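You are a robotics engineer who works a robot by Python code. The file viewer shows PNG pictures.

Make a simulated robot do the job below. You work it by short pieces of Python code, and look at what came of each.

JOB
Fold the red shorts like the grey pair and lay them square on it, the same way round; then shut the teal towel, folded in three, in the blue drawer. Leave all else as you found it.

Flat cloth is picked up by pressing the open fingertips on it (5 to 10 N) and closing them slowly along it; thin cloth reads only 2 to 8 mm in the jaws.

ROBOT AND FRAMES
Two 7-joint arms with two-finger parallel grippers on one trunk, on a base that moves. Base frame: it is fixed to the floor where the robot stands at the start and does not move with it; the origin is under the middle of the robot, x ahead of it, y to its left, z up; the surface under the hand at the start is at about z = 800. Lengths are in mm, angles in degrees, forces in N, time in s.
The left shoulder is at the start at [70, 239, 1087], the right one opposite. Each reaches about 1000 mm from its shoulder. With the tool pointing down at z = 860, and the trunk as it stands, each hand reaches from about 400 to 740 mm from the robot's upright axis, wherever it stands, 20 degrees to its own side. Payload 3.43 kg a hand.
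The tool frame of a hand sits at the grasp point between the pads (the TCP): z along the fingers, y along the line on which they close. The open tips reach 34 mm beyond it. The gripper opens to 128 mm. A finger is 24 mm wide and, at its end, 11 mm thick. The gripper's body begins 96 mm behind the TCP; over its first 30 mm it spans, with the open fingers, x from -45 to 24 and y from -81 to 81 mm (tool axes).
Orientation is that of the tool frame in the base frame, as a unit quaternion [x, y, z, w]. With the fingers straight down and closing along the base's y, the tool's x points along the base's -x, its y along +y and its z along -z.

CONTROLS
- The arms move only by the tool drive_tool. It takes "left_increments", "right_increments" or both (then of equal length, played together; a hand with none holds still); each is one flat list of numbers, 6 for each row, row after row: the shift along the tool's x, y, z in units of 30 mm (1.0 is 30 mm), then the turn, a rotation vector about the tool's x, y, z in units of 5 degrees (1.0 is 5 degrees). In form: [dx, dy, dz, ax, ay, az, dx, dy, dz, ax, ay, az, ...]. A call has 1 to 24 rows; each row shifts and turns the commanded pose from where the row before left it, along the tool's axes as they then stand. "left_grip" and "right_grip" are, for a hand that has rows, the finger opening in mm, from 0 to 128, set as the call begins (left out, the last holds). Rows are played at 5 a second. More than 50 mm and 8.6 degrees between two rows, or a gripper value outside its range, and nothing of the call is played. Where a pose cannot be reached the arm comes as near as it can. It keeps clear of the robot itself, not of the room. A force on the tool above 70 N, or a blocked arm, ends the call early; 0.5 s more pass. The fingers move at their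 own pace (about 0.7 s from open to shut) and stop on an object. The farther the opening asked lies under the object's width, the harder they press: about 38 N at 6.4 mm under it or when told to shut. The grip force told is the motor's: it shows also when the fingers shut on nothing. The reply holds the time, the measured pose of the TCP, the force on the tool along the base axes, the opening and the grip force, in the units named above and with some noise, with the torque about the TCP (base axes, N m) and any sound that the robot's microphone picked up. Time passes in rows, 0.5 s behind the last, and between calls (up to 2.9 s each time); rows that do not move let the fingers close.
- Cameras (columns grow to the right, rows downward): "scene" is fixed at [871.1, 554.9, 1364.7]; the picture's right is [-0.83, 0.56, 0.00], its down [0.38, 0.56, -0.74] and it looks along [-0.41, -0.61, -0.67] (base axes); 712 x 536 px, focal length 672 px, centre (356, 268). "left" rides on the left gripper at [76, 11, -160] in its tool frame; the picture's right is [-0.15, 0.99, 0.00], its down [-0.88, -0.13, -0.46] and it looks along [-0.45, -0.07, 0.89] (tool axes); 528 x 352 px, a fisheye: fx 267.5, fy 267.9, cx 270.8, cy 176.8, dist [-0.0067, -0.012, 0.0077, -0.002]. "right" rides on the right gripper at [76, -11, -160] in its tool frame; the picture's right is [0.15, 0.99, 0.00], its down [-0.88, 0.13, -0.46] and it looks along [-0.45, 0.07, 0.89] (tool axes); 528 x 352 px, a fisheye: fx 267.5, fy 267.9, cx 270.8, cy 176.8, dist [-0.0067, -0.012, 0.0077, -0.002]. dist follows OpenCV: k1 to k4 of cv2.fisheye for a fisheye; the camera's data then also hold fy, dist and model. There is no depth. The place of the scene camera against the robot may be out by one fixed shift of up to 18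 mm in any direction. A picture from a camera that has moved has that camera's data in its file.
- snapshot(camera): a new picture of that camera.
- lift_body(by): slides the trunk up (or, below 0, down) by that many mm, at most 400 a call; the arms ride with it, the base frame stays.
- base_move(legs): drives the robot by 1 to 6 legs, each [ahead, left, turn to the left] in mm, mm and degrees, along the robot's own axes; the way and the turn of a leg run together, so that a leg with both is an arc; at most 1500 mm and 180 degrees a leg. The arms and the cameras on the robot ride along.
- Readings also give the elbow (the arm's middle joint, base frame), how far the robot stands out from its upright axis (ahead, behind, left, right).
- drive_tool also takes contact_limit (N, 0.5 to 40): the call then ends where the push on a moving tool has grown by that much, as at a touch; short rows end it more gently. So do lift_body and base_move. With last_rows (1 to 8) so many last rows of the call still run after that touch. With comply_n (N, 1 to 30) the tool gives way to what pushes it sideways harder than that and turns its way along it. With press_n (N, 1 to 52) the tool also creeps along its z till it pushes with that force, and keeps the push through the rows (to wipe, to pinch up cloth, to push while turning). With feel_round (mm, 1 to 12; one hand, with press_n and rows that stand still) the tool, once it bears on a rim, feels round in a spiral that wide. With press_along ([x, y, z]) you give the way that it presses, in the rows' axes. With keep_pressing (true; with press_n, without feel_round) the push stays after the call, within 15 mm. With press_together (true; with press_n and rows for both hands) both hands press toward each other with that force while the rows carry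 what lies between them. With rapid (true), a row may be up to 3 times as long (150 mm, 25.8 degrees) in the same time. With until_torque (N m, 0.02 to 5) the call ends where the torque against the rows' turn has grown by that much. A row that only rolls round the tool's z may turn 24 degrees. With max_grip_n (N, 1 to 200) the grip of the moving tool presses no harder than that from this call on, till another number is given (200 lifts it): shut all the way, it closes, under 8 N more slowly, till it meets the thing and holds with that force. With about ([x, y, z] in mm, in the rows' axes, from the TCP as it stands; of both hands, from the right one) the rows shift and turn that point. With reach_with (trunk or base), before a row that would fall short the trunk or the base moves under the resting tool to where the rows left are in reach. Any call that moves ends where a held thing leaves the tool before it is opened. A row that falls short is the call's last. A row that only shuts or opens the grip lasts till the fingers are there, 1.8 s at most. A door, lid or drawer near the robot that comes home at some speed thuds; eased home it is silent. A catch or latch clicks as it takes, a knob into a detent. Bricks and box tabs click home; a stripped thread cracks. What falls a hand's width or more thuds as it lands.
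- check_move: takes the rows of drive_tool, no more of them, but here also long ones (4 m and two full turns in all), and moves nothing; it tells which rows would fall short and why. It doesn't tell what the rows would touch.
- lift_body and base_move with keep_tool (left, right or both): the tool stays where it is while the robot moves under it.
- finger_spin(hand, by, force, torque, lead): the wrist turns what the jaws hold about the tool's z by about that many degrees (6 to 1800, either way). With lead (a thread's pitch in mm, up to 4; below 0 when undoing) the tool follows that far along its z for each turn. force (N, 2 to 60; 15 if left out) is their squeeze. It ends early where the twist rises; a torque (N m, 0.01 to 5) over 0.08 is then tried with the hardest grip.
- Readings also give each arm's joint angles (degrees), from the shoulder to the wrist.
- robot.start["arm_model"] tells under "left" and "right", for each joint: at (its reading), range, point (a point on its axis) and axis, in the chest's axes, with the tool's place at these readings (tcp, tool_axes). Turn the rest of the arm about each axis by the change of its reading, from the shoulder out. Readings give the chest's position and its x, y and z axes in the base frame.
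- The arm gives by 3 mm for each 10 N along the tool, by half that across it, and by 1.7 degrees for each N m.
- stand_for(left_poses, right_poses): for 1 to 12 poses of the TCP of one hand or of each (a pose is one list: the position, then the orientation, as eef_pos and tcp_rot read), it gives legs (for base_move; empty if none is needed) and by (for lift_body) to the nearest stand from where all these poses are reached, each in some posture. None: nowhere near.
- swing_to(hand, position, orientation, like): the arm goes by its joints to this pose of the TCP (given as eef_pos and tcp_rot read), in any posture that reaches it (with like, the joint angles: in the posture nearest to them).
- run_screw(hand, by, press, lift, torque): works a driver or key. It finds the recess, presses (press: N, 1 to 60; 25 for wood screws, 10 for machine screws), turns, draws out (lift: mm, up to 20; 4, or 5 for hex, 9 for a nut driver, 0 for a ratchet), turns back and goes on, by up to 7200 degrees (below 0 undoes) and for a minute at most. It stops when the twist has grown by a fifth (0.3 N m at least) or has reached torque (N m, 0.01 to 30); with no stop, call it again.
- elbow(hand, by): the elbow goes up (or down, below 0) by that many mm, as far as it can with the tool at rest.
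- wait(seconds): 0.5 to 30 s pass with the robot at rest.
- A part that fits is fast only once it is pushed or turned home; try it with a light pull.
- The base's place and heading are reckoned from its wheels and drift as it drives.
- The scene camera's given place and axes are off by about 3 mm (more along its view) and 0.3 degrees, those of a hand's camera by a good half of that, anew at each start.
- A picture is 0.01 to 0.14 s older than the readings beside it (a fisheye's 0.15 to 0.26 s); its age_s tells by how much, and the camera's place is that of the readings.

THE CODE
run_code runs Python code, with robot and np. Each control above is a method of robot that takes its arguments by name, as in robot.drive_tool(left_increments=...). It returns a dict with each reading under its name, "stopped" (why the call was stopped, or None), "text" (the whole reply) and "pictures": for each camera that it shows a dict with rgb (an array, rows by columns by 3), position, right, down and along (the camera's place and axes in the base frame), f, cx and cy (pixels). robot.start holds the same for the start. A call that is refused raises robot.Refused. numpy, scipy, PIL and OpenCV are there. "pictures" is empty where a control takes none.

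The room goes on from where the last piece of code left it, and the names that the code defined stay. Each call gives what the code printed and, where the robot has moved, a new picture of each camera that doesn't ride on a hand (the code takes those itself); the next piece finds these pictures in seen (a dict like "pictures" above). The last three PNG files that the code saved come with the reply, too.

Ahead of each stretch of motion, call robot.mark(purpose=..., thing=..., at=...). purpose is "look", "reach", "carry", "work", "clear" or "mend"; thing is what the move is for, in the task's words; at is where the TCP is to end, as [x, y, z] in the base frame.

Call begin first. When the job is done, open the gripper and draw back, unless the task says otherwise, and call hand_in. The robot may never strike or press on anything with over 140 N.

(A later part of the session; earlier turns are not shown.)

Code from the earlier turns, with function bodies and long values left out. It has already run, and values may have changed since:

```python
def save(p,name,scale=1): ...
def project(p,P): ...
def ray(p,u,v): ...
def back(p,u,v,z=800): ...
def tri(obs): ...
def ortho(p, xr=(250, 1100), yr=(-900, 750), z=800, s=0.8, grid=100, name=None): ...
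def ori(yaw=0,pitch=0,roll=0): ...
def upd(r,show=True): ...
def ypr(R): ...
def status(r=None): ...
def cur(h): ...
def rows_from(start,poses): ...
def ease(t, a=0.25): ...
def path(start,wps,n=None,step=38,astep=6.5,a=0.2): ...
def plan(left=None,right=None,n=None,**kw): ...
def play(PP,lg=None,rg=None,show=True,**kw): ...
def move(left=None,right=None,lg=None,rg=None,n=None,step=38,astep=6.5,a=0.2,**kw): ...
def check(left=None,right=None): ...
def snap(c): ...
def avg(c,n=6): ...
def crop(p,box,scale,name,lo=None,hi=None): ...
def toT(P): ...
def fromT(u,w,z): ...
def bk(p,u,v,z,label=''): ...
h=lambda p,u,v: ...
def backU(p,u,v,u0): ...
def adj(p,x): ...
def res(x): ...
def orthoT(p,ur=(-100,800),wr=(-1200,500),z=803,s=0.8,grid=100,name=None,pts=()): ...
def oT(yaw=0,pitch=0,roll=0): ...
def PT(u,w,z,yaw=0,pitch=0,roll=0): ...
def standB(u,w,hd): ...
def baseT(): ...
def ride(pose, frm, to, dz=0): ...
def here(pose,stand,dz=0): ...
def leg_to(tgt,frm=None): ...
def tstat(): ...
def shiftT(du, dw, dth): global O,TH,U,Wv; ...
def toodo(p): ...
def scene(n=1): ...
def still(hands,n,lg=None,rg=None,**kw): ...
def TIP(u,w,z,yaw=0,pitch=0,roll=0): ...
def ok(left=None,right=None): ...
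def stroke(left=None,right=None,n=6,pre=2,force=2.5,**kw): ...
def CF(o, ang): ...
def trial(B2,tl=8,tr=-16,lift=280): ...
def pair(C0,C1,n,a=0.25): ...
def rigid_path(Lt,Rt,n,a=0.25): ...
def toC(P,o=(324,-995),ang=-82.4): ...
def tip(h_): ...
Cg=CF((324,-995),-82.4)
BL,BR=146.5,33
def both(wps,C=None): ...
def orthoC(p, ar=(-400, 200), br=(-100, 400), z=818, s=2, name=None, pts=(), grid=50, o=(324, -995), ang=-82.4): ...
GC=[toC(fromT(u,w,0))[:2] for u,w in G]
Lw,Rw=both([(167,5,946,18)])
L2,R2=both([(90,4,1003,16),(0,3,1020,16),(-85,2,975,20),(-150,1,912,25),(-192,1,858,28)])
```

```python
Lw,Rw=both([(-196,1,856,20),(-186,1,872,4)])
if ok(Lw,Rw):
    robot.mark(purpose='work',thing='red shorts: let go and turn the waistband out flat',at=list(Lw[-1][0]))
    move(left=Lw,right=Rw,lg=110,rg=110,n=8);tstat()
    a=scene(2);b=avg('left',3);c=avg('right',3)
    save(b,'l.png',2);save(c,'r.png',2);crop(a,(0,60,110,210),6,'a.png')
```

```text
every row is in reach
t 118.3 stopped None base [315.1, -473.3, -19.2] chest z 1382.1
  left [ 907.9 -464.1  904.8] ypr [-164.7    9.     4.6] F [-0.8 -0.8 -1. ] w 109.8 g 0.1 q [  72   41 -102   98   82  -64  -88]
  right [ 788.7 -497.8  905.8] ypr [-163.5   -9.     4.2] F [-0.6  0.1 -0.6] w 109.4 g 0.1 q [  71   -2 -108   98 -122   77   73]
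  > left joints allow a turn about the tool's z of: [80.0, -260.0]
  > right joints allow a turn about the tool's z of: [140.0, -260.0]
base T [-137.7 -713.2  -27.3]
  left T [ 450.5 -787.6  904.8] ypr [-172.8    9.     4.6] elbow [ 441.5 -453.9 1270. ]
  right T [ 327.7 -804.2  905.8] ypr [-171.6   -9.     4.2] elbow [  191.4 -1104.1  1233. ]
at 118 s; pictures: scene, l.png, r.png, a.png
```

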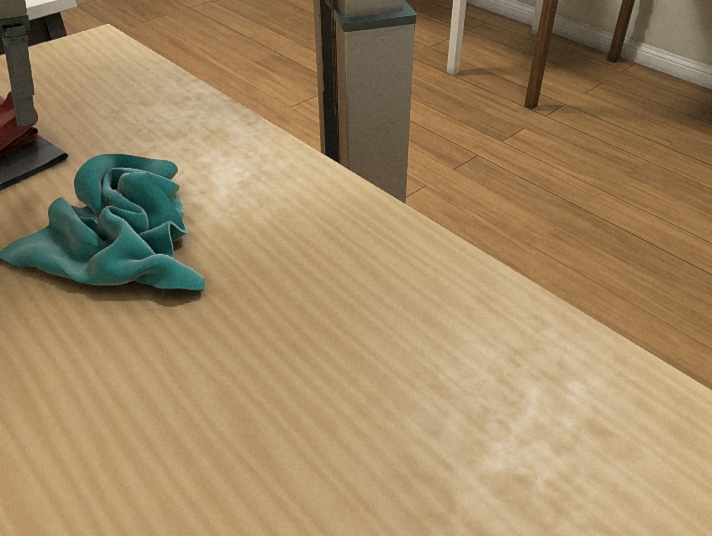

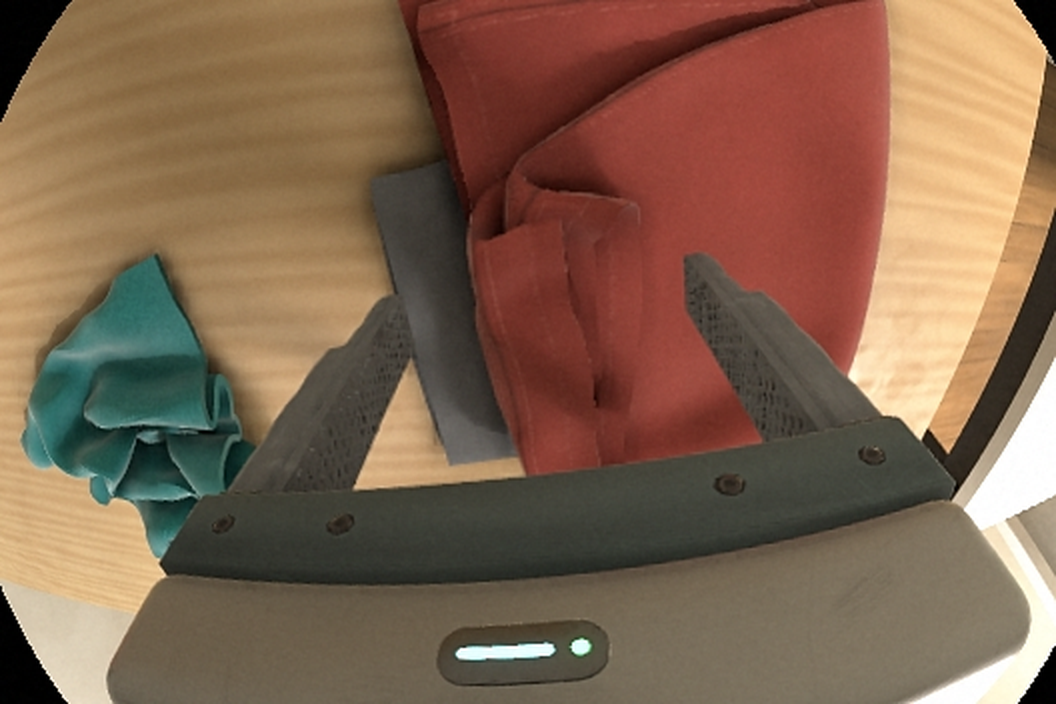

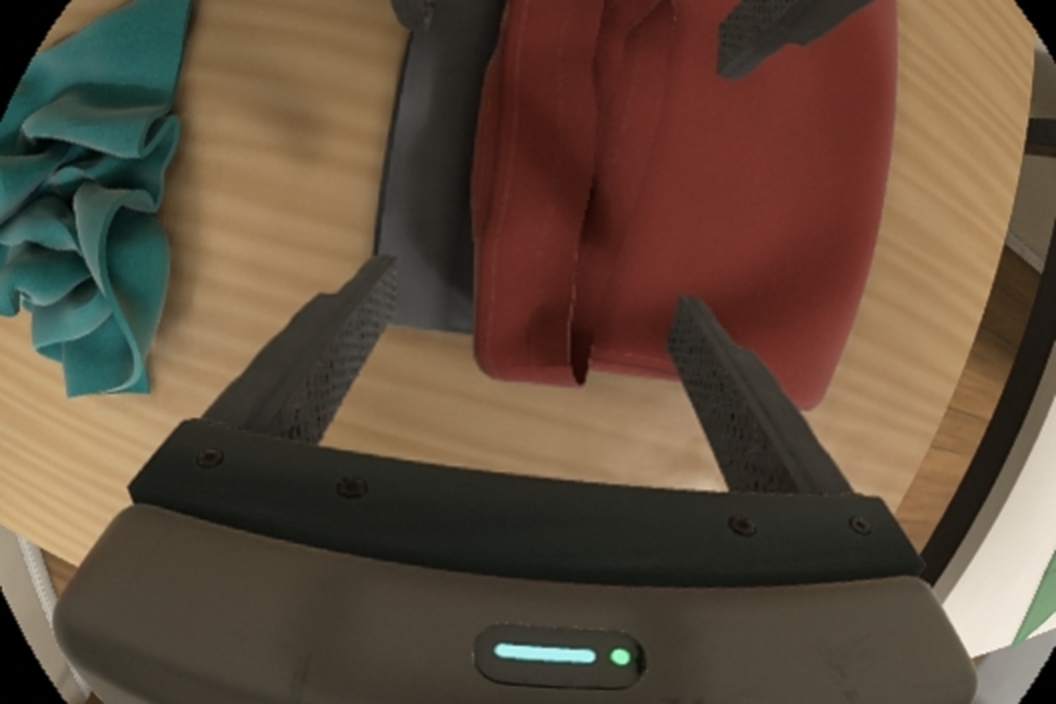

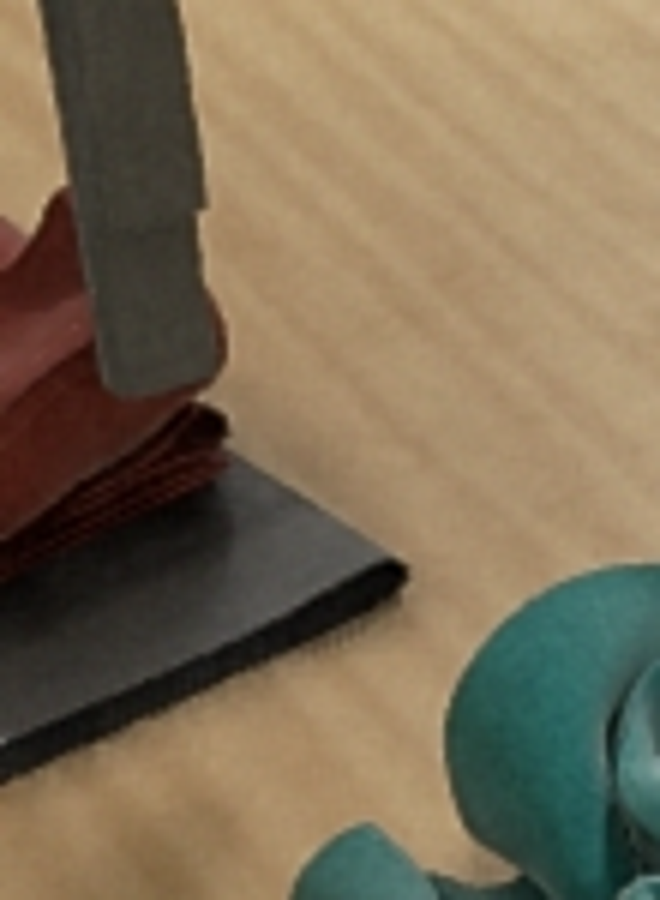

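```python
def fing(a,z,sw=-8,half=45): return (a-half*np.cos(np.radians(sw)),1,z-half*np.sin(np.radians(sw)),sw)
Lw,Rw=both([fing(-126,858,-3),fing(-130,831),fing(-190,829),fing(-252,826)])
if ok(Lw,Rw):
    move(left=Lw,right=Rw,lg=90,rg=90,step=16);tstat()
    a=scene(2);b=avg('left',3);c=avg('right',3)
    save(b,'l.png',2);save(c,'r.png',2);crop(a,(0,60,110,210),6,'a.png')
```

```text
every row is in reach
t 121.5 stopped None base [315.1, -473.3, -19.2] chest z 1381.9
  left [ 880.2 -366.1  865.8] ypr [-163.3    9.    -8.2] F [-0.3 -1.4  0. ] w 89.9 g 0.4 q [  71   45 -108   99   80  -69  -88]
  right [ 760.5 -399.5  864.7] ypr [-165.5   -8.8   -7.8] F [ 0.1 -1.2  0.2] w 89.7 g 0.6 q [  62   -7 -107   91 -125   69   73]
  > left joints allow a turn about the tool's z of: [80.0, -260.0]
  > right joints allow a turn about the tool's z of: [130.0, -260.0]
base T [-137.7 -713.2  -27.3]
  left T [ 436.8 -686.7  865.8] ypr [-171.4    9.    -8.2] elbow [ 433.7 -423.5 1268. ]
  right T [ 313.6 -702.9  864.7] ypr [-173.6   -8.8   -7.8] elbow [  181.4 -1053.2  1178. ]
at 122 s; pictures: scene, l.png, r.png, a.png
```

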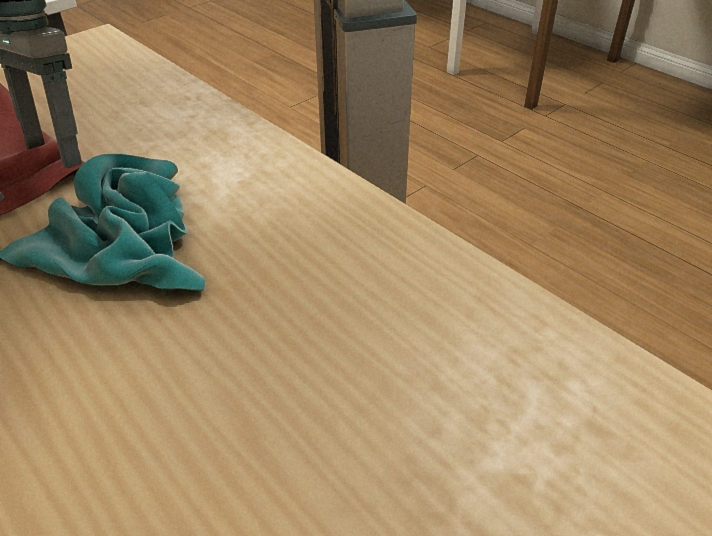

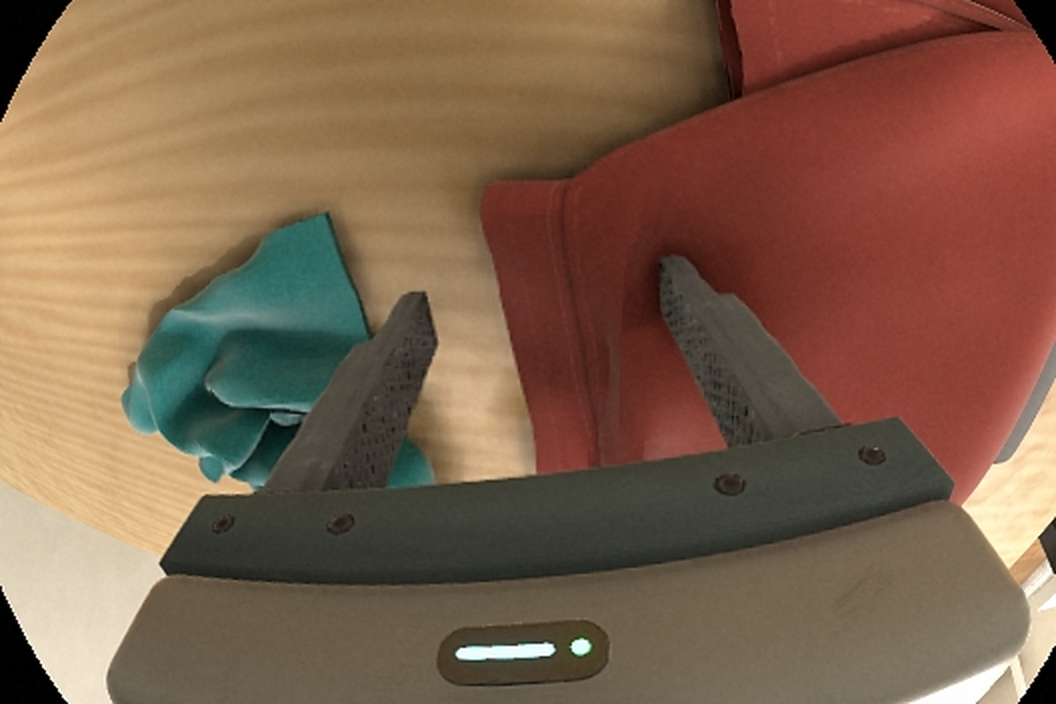

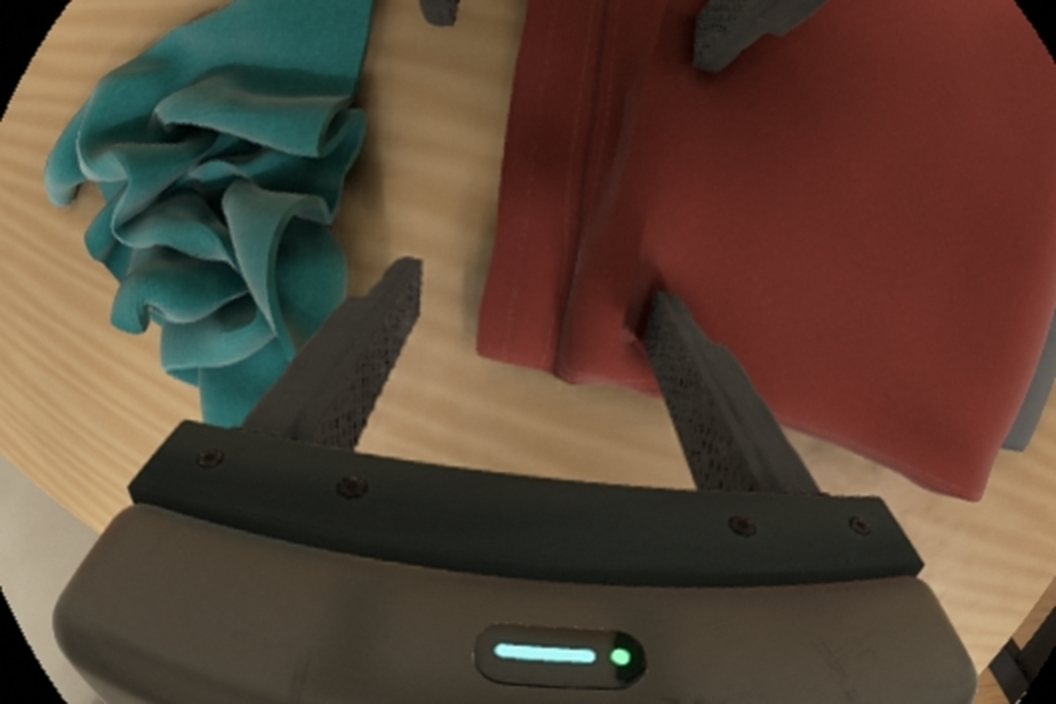

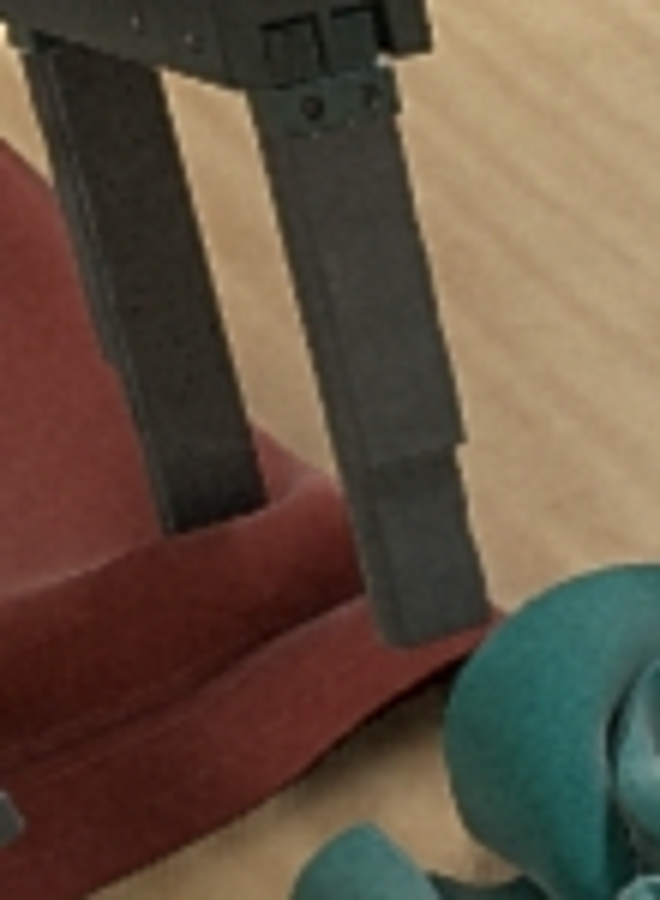

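```python
orthoC(b,ar=(-420,100),br=(-100,350),z=815,s=2.2,name='b.png',pts=[GC]);orthoC(c,ar=(-420,100),br=(-100,350),z=815,s=2.2,name='c.png',pts=[GC])
for z in(805,815,825,835): print(z,toC(back(c,238.5,177,z)),toC(back(b,241,95,z)),toC(back(c,489,249,z)),toC(back(c,511,224,z)))
```

```text
805 [-323.3    0.   805. ] [-317.9  185.9  805. ] [-17.  -37.4 805. ] [  5.5  -1.  805. ]
815 [-321.4    3.5  815. ] [-315.   189.2  815. ] [-28.4 -32.3 815. ] [ -7.    2.5 815. ]
825 [-319.5    7.   825. ] [-312.1  192.4  825. ] [-39.9 -27.2 825. ] [-19.4   6.  825. ]
835 [-317.6   10.5  835. ] [-309.2  195.7  835. ] [-51.3 -22.  835. ] [-31.8   9.6 835. ]
at 122 s; pictures: b.png, c.png
```

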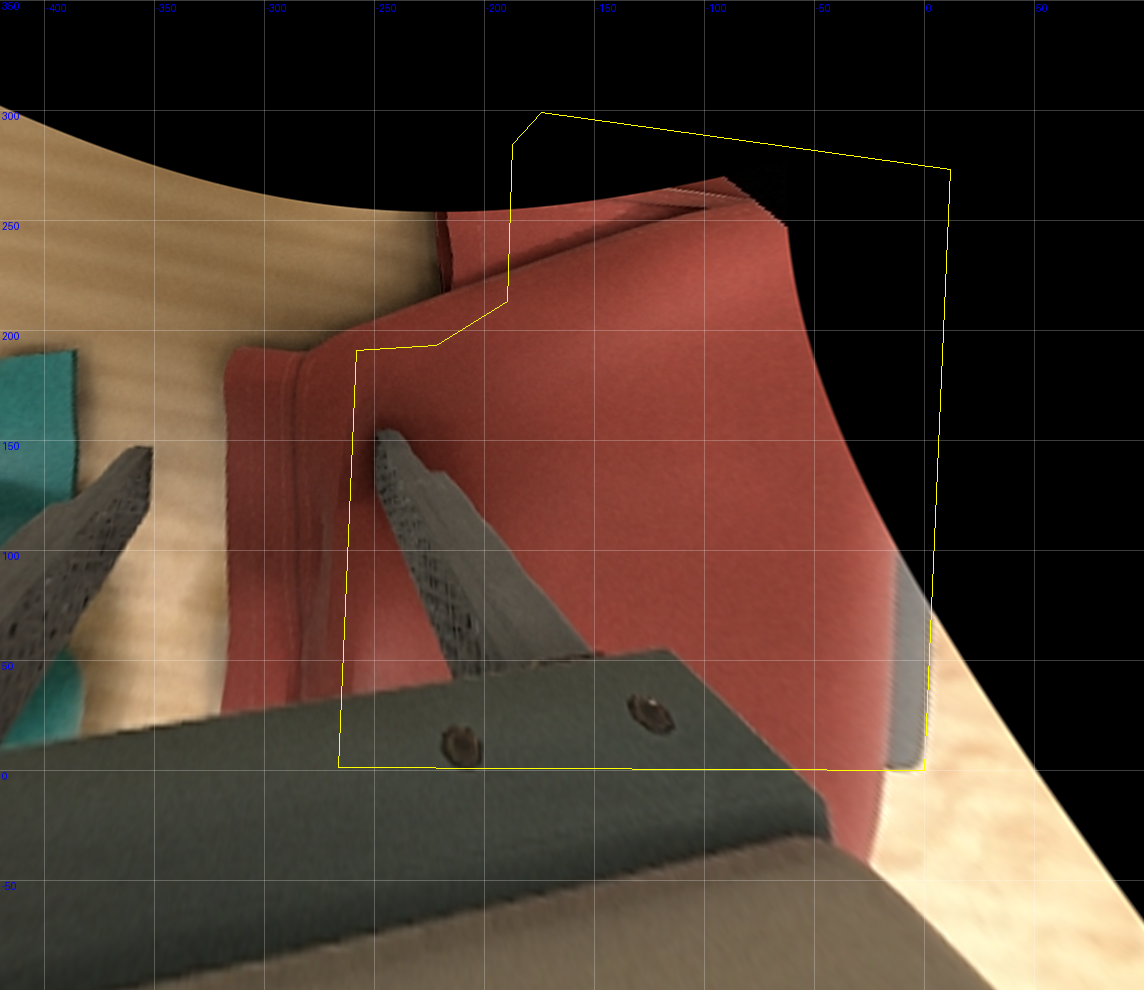

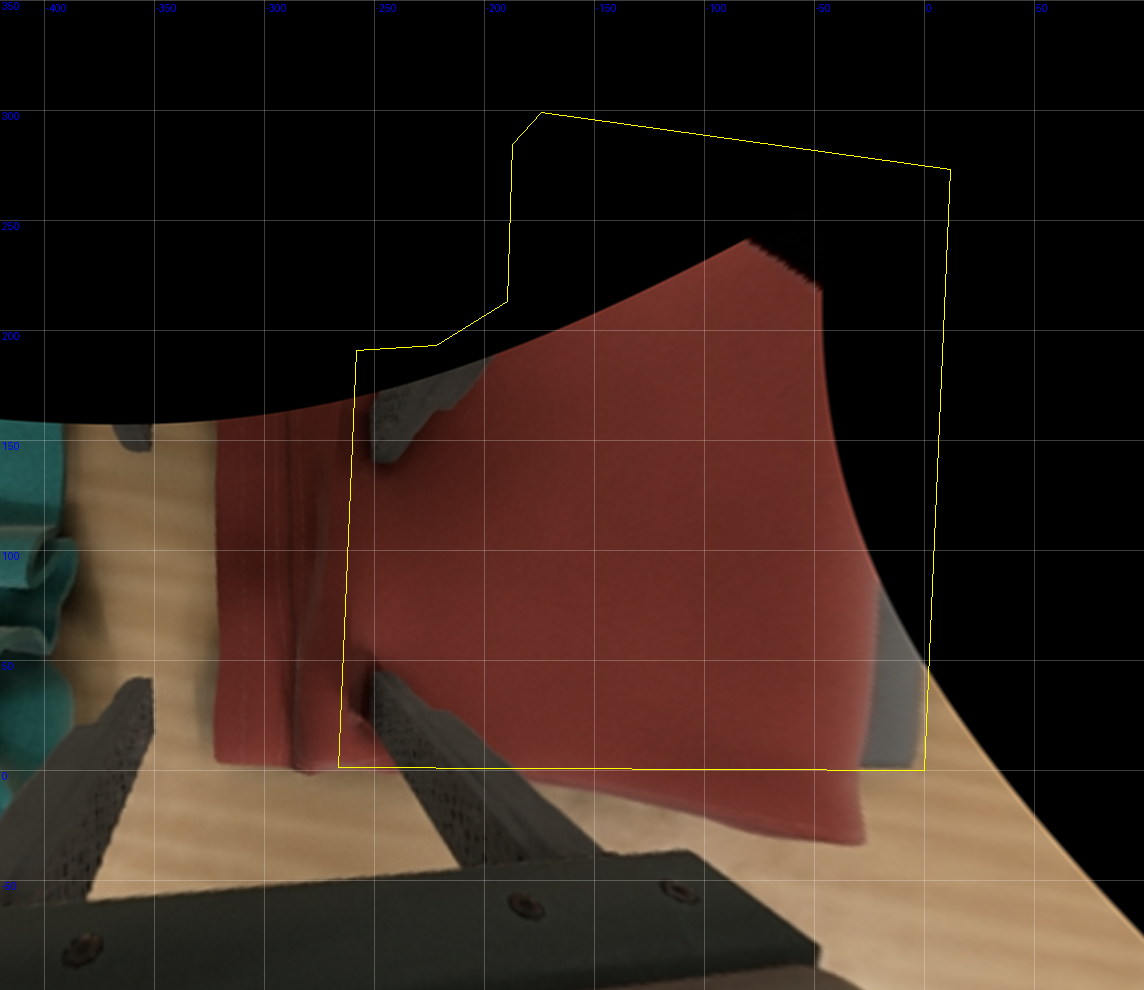

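```python
robot.mark(purpose='mend',thing='red shorts: slide the top half back square',at=list(Cg(-245,BL,826,9,-8)[0]))
ca,sa=np.cos(np.radians(-82.4)),np.sin(np.radians(-82.4))
def ab(da,db): return (da*ca-db*sa,da*sa+db*ca)
stroke(left=ab(42,2),right=ab(42,2),pre=4,n=7,force=2.5);tstat()
print(toC(tip('left')),toC(tip('right')))
a=scene(2);b=avg('left',3);c=avg('right',3)
orthoC(b,ar=(-420,100),br=(-100,350),z=815,s=2.2,name='b.png',pts=[GC]);orthoC(c,ar=(-420,100),br=(-100,350),z=815,s=2.2,name='c.png',pts=[GC]);crop(a,(0,60,110,230),6,'a.png')
```

```text
t 124.2 stopped None base [315.1, -473.3, -19.2] chest z 1381.9
  left [ 892.5 -402.9  862.5] ypr [-163.3    8.9   -8.2] F [-2.6  4.1  6.3] w 89.0 g 0.0 q [  71   40 -107   94   82  -70  -88]
  right [ 773.9 -436.4  862.2] ypr [-165.4   -9.    -7.8] F [-0.5  2.8  4.3] w 89.0 g 0.1 q [  63   -3 -107   92 -124   67   70]
  > left joints allow a turn about the tool's z of: [80.0, -260.0]
  > right joints allow a turn about the tool's z of: [140.0, -260.0]
base T [-137.7 -713.2  -27.3]
  left T [ 443.8 -724.8  862.5] ypr [-171.4    8.9   -8.2] elbow [ 439.7 -459.7 1259. ]
  right T [ 321.7 -741.3  862.2] ypr [-173.5   -9.    -7.8] elbow [  174.  -1084.5  1182. ]
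[-256.7  149.2  829.3] [-256.3   36.6  828.9]
at 125 s; pictures: scene, b.png, c.png, a.png
```

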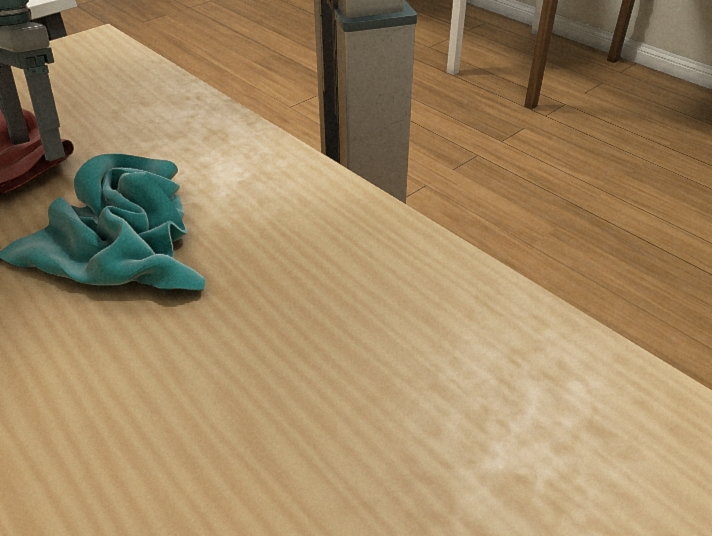

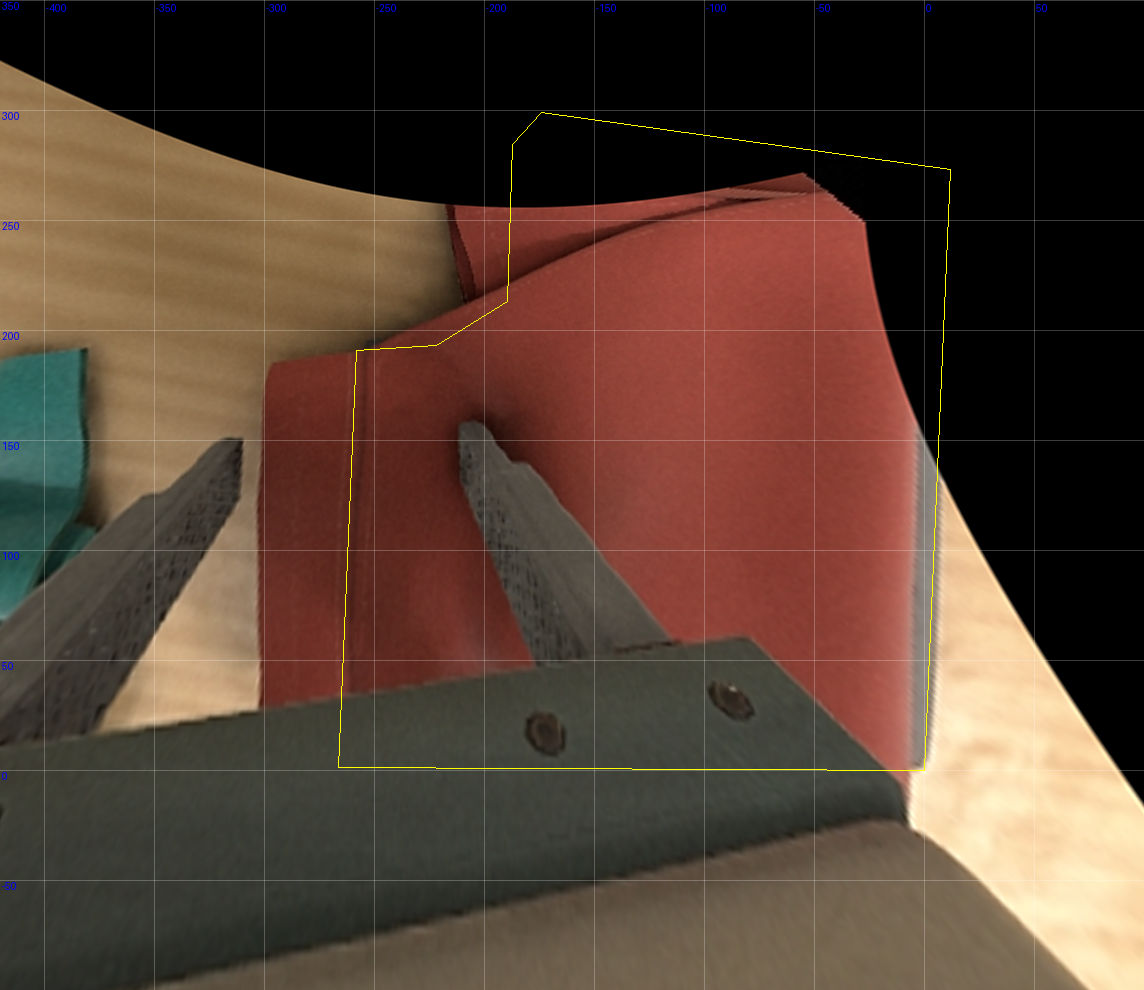

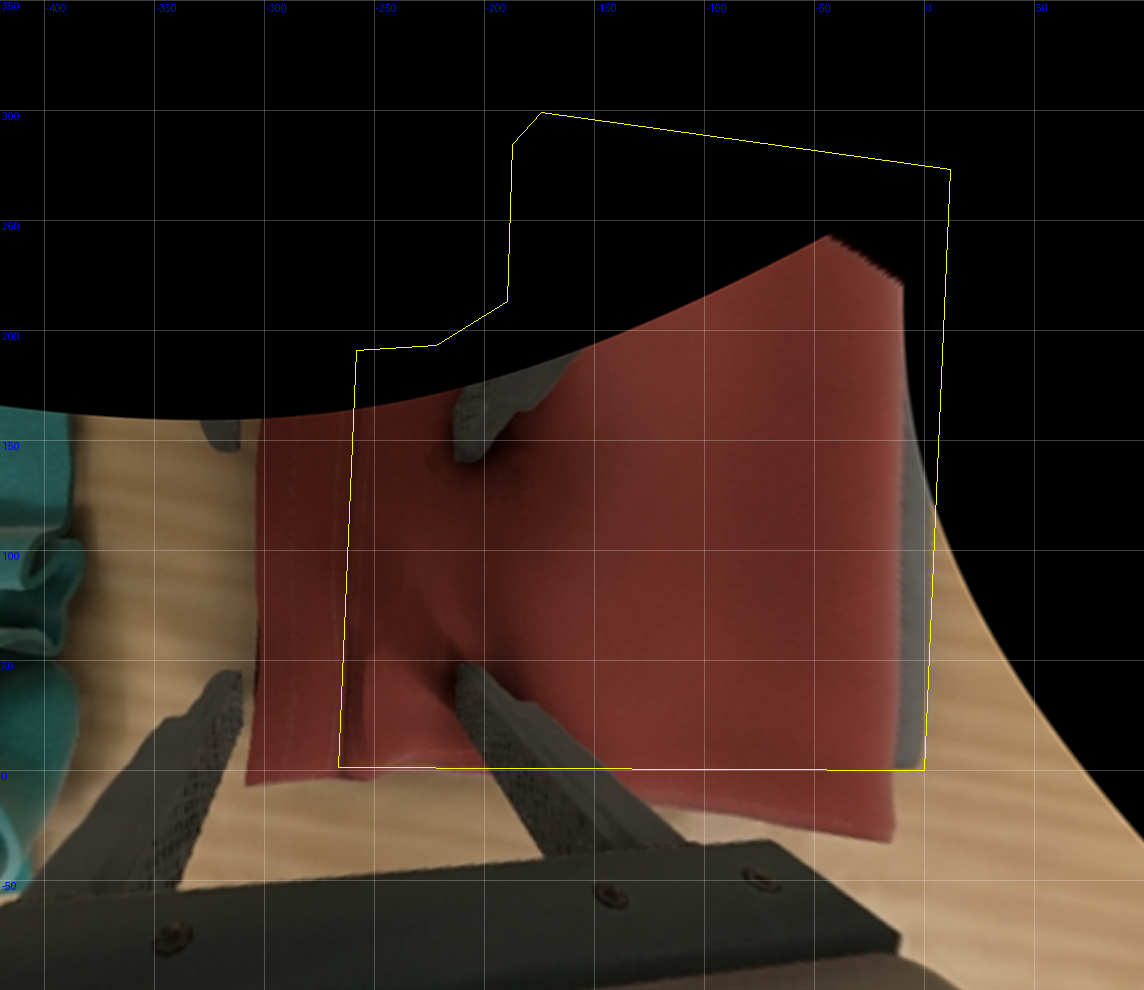

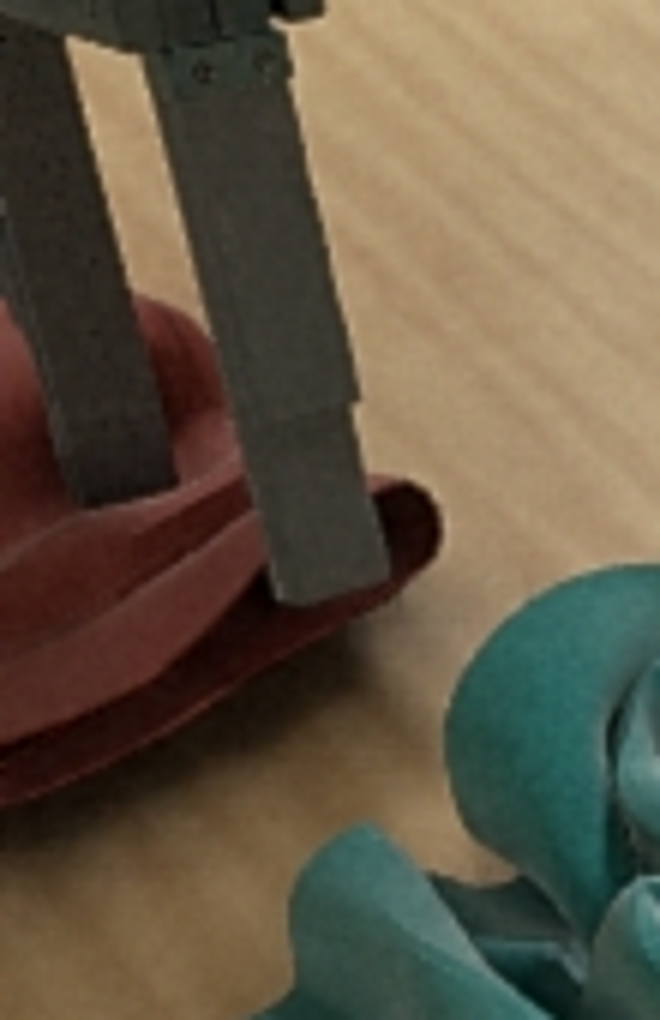

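```python
stroke(left=ab(28,6),right=ab(28,6),pre=1,n=6,force=2.5);tstat()
print(toC(tip('left')),toC(tip('right')))
a=scene(2);b=avg('left',3);c=avg('right',3)
orthoC(b,ar=(-420,100),br=(-100,350),z=815,s=2.2,name='b.png',pts=[GC]);orthoC(c,ar=(-420,100),br=(-100,350),z=815,s=2.2,name='c.png',pts=[GC]);crop(a,(0,60,110,230),6,'a.png')
```

```text
t 127.2 stopped None base [315.1, -473.3, -19.2] chest z 1382.0
  left [ 905.5 -428.4  862.5] ypr [-163.3    9.    -8.2] F [-2.9  4.   5.6] w 89.0 g 0.1 q [  71   36 -106   90   83  -71  -89]
  right [ 786.5 -462.   862. ] ypr [-165.4   -8.9   -7.8] F [-1.9  3.4  6.1] w 88.8 g 0.1 q [  64    0 -106   92 -123   66   67]
  > left joints allow a turn about the tool's z of: [80.0, -260.0]
  > right joints allow a turn about the tool's z of: [140.0, -260.0]
base T [-137.7 -713.2  -27.3]
  left T [ 453.1 -751.9  862.5] ypr [-171.4    9.    -8.2] elbow [ 442.1 -485.3 1255. ]
  right T [ 330.6 -768.4  862. ] ypr [-173.5   -8.9   -7.8] elbow [  169. -1105.  1187.]
[-228.6  154.8  829.3] [-228.2   41.8  828.7]
at 128 s; pictures: scene, b.png, c.png, a.png
```

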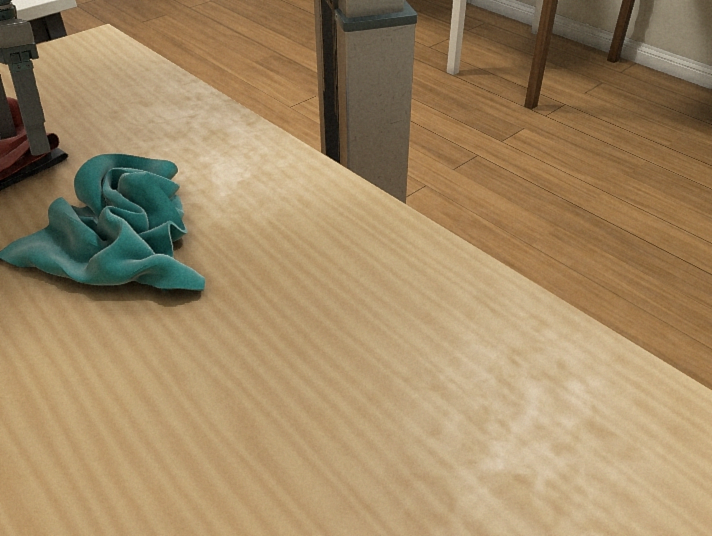

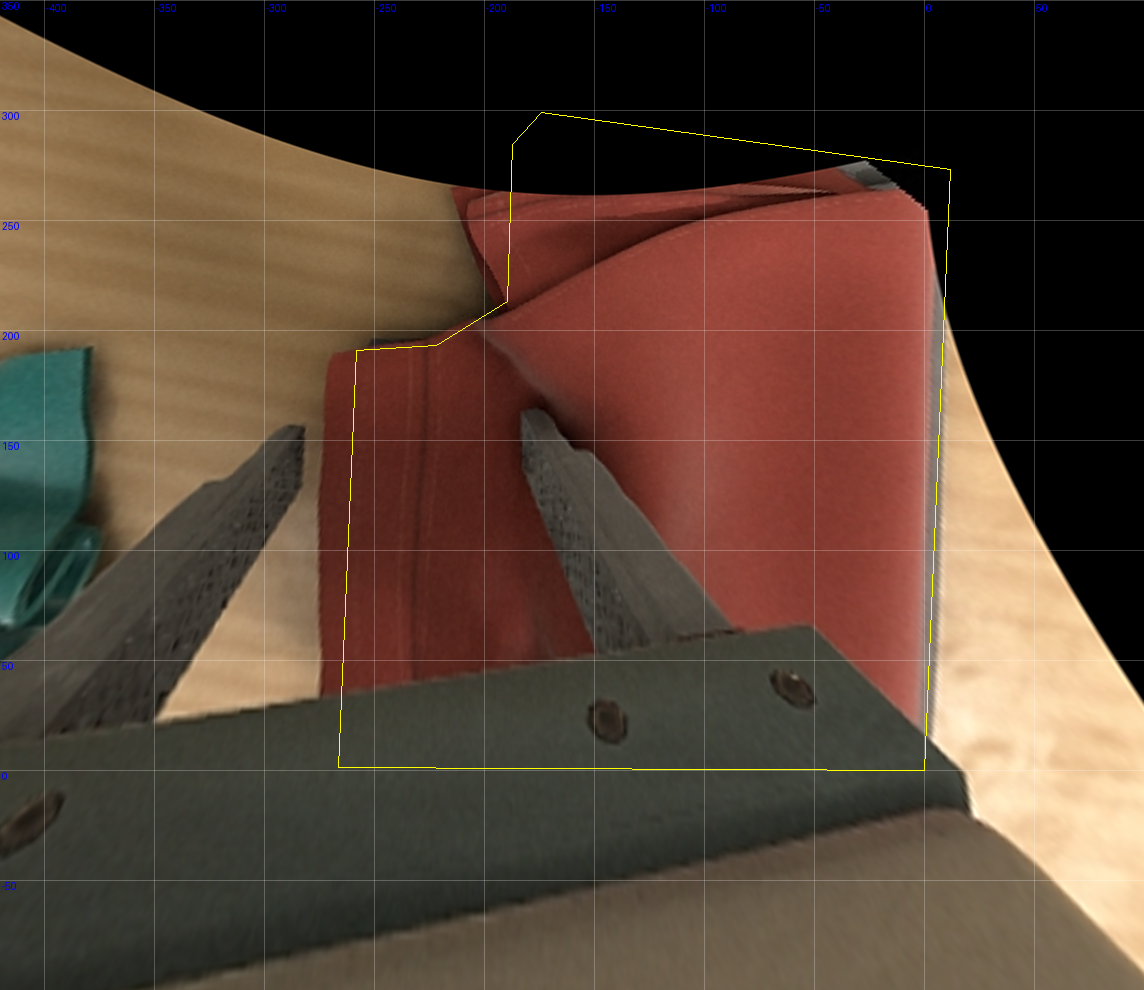

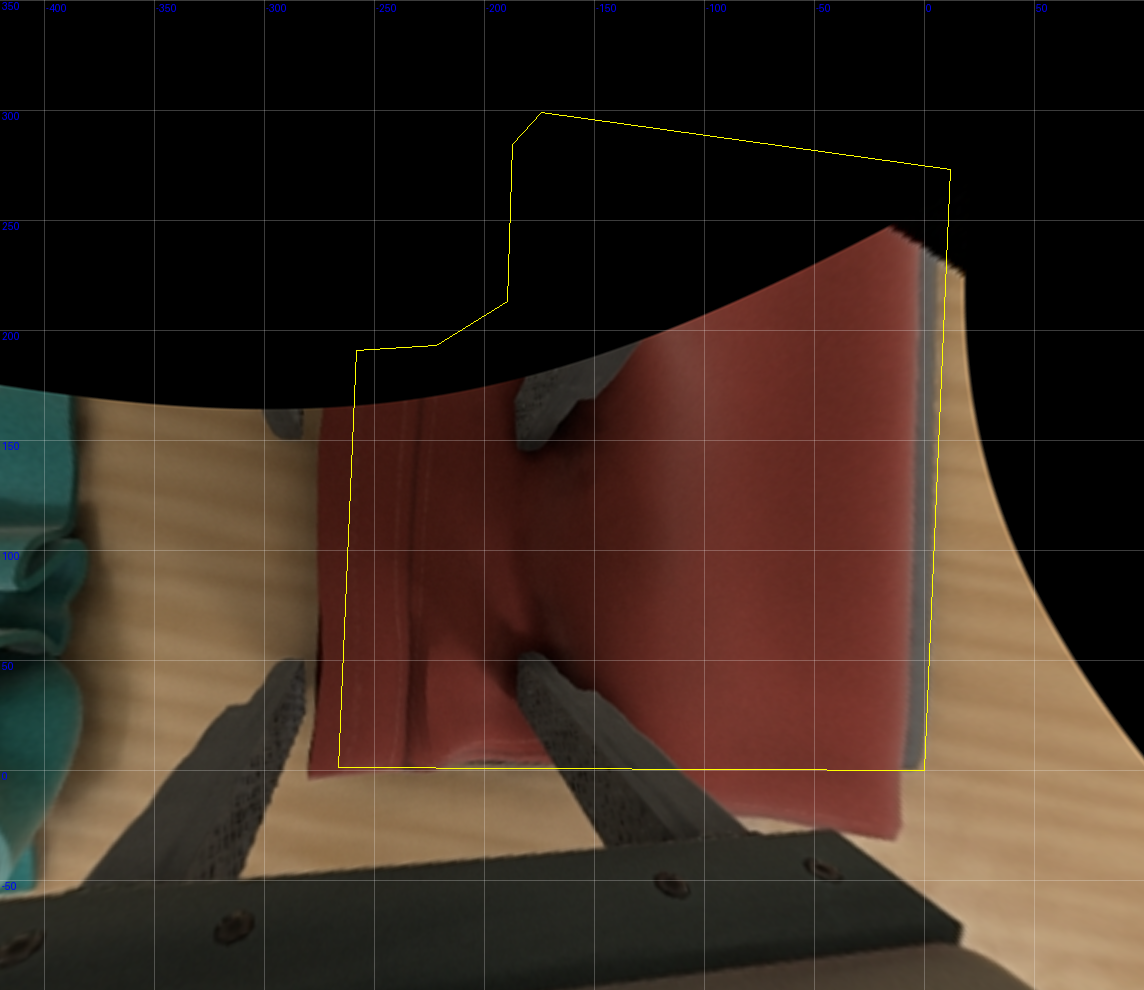

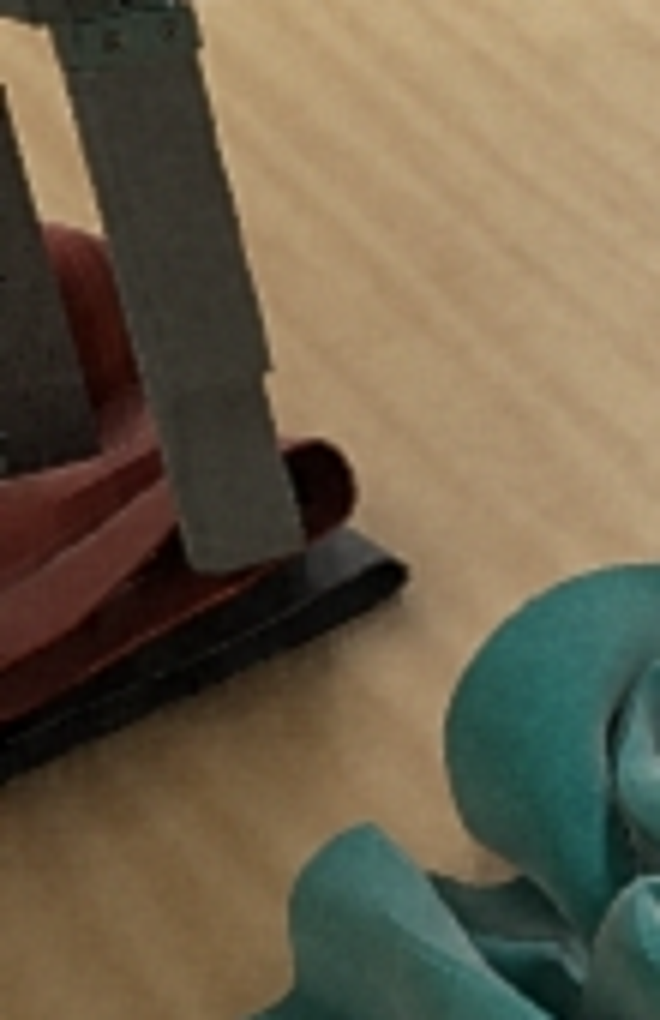

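```python
Lw,Rw=both([(-228,8,870,-5),(-170,25,925,0)])
Lw[-1]=Cg(-150,215,930,9,0);Rw[-1]=Cg(-150,60,930,-9,0)
if ok(Lw,Rw):
    robot.mark(purpose='mend',thing='red shorts: flatten the hump',at=list(Lw[-1][0]))
    move(left=Lw,right=Rw,step=30);tstat()
    a=scene(2);b=avg('left',3);c=avg('right',3)
    save(b,'l.png',2);save(c,'r.png',2);crop(a,(0,60,110,230),6,'a.png')
```

```text
every row is in reach
t 130.2 stopped None base [315.1, -473.3, -19.2] chest z 1382.3
  left [ 983.9 -485.2  961. ] ypr [-164.2    9.1   -0.3] F [-1.2 -0.6 -1.1] w 89.9 g 0.0 q [ 78  34 -99  83  91 -74 -97]
  right [ 825.1 -530.5  960.6] ypr [-164.4   -8.9   -0.4] F [-0.8 -0.1 -0.1] w 89.5 g 0.0 q [  75    4 -102  100 -116   76   66]
  > left joints allow a turn about the tool's z of: [70.0, -270.0]
  > right joints allow a turn about the tool's z of: [150.0, -250.0]
base T [-137.7 -713.2  -27.3]
  left T [ 522.7 -819.2  961. ] ypr [-172.3    9.1   -0.3] elbow [ 455.1 -507.4 1301. ]
  right T [ 359.1 -841.7  960.6] ypr [-172.5   -8.9   -0.4] elbow [  181.9 -1149.3  1264. ]
at 130 s; pictures: scene, l.png, r.png, a.png
```

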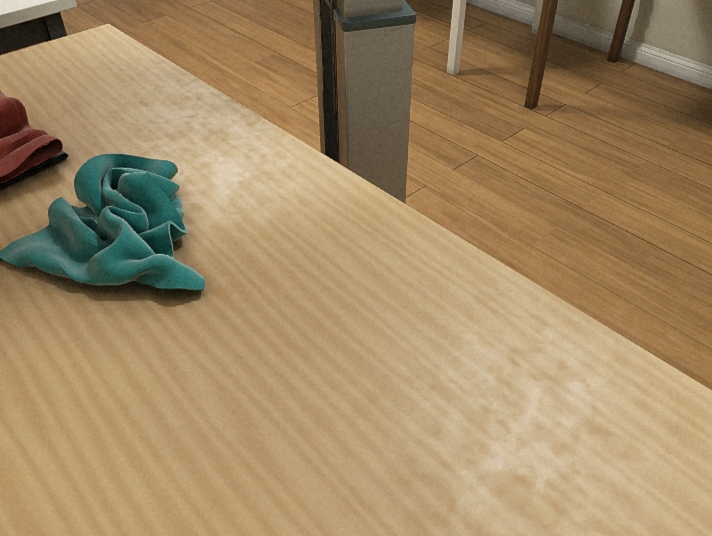

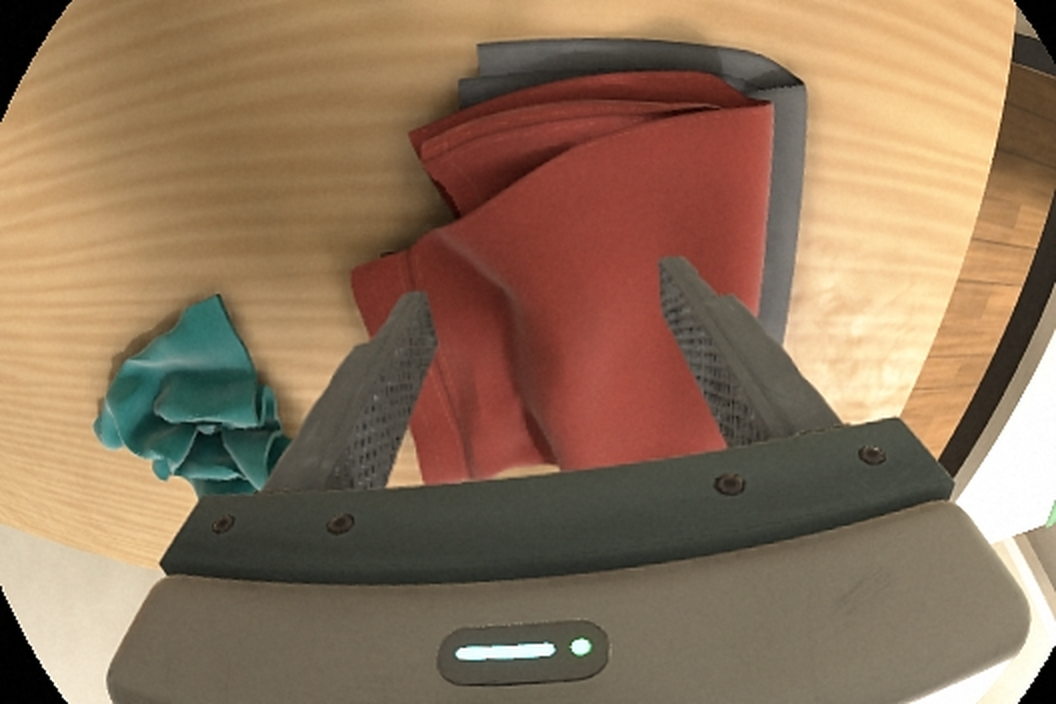

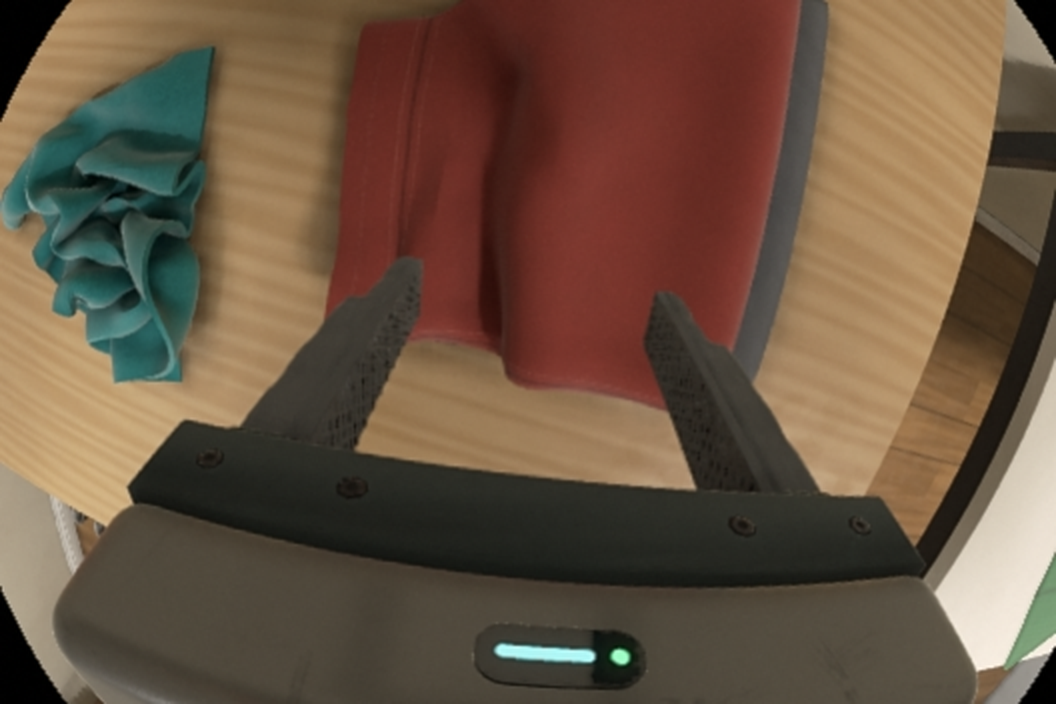

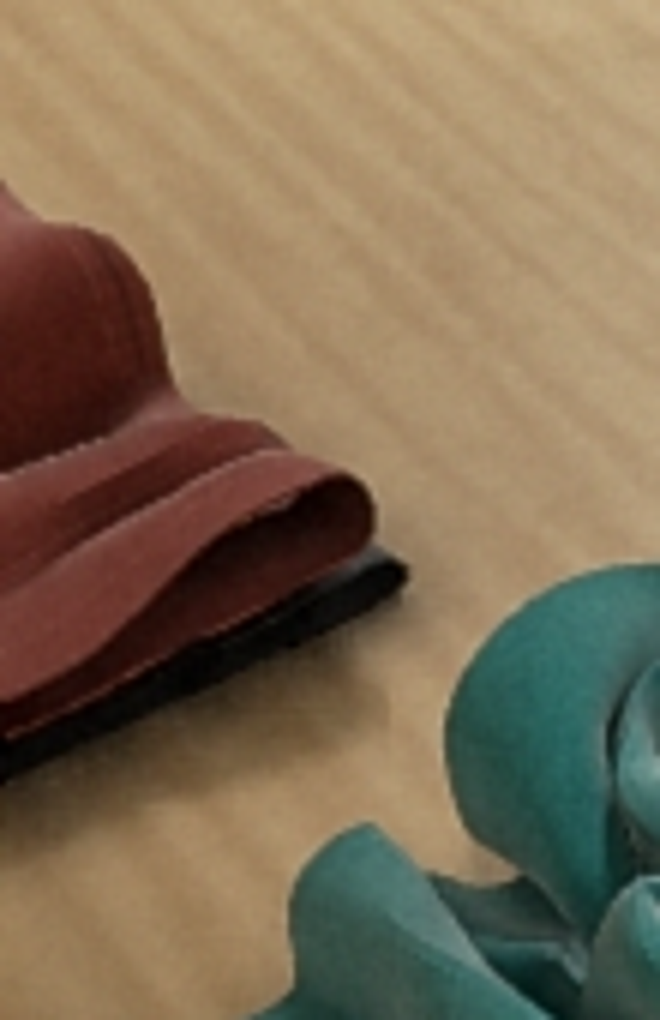

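```python
orthoC(b,ar=(-350,100),br=(-100,350),z=820,s=2.2,name='b.png',pts=[GC]);orthoC(c,ar=(-350,100),br=(-100,350),z=820,s=2.2,name='c.png',pts=[GC])
# hump crest at the centre fold: scene + right camera
X,e=tri([(a,95/6,60+232/6),(c,258,190)]);print(toC(X),e)
X,e=tri([(b,176,135),(c,181,13)]);print('waist corner',toC(X),e)
```

```text
[-151.7   -1.1  855.1] [array([-0.5,  0.4]), array([-0.3,  0.9])]
waist corner [-271.   192.8  817.8] [array([-1.2,  0.3]), array([1.3, 0.3])]
at 130 s; pictures: b.png, c.png
```

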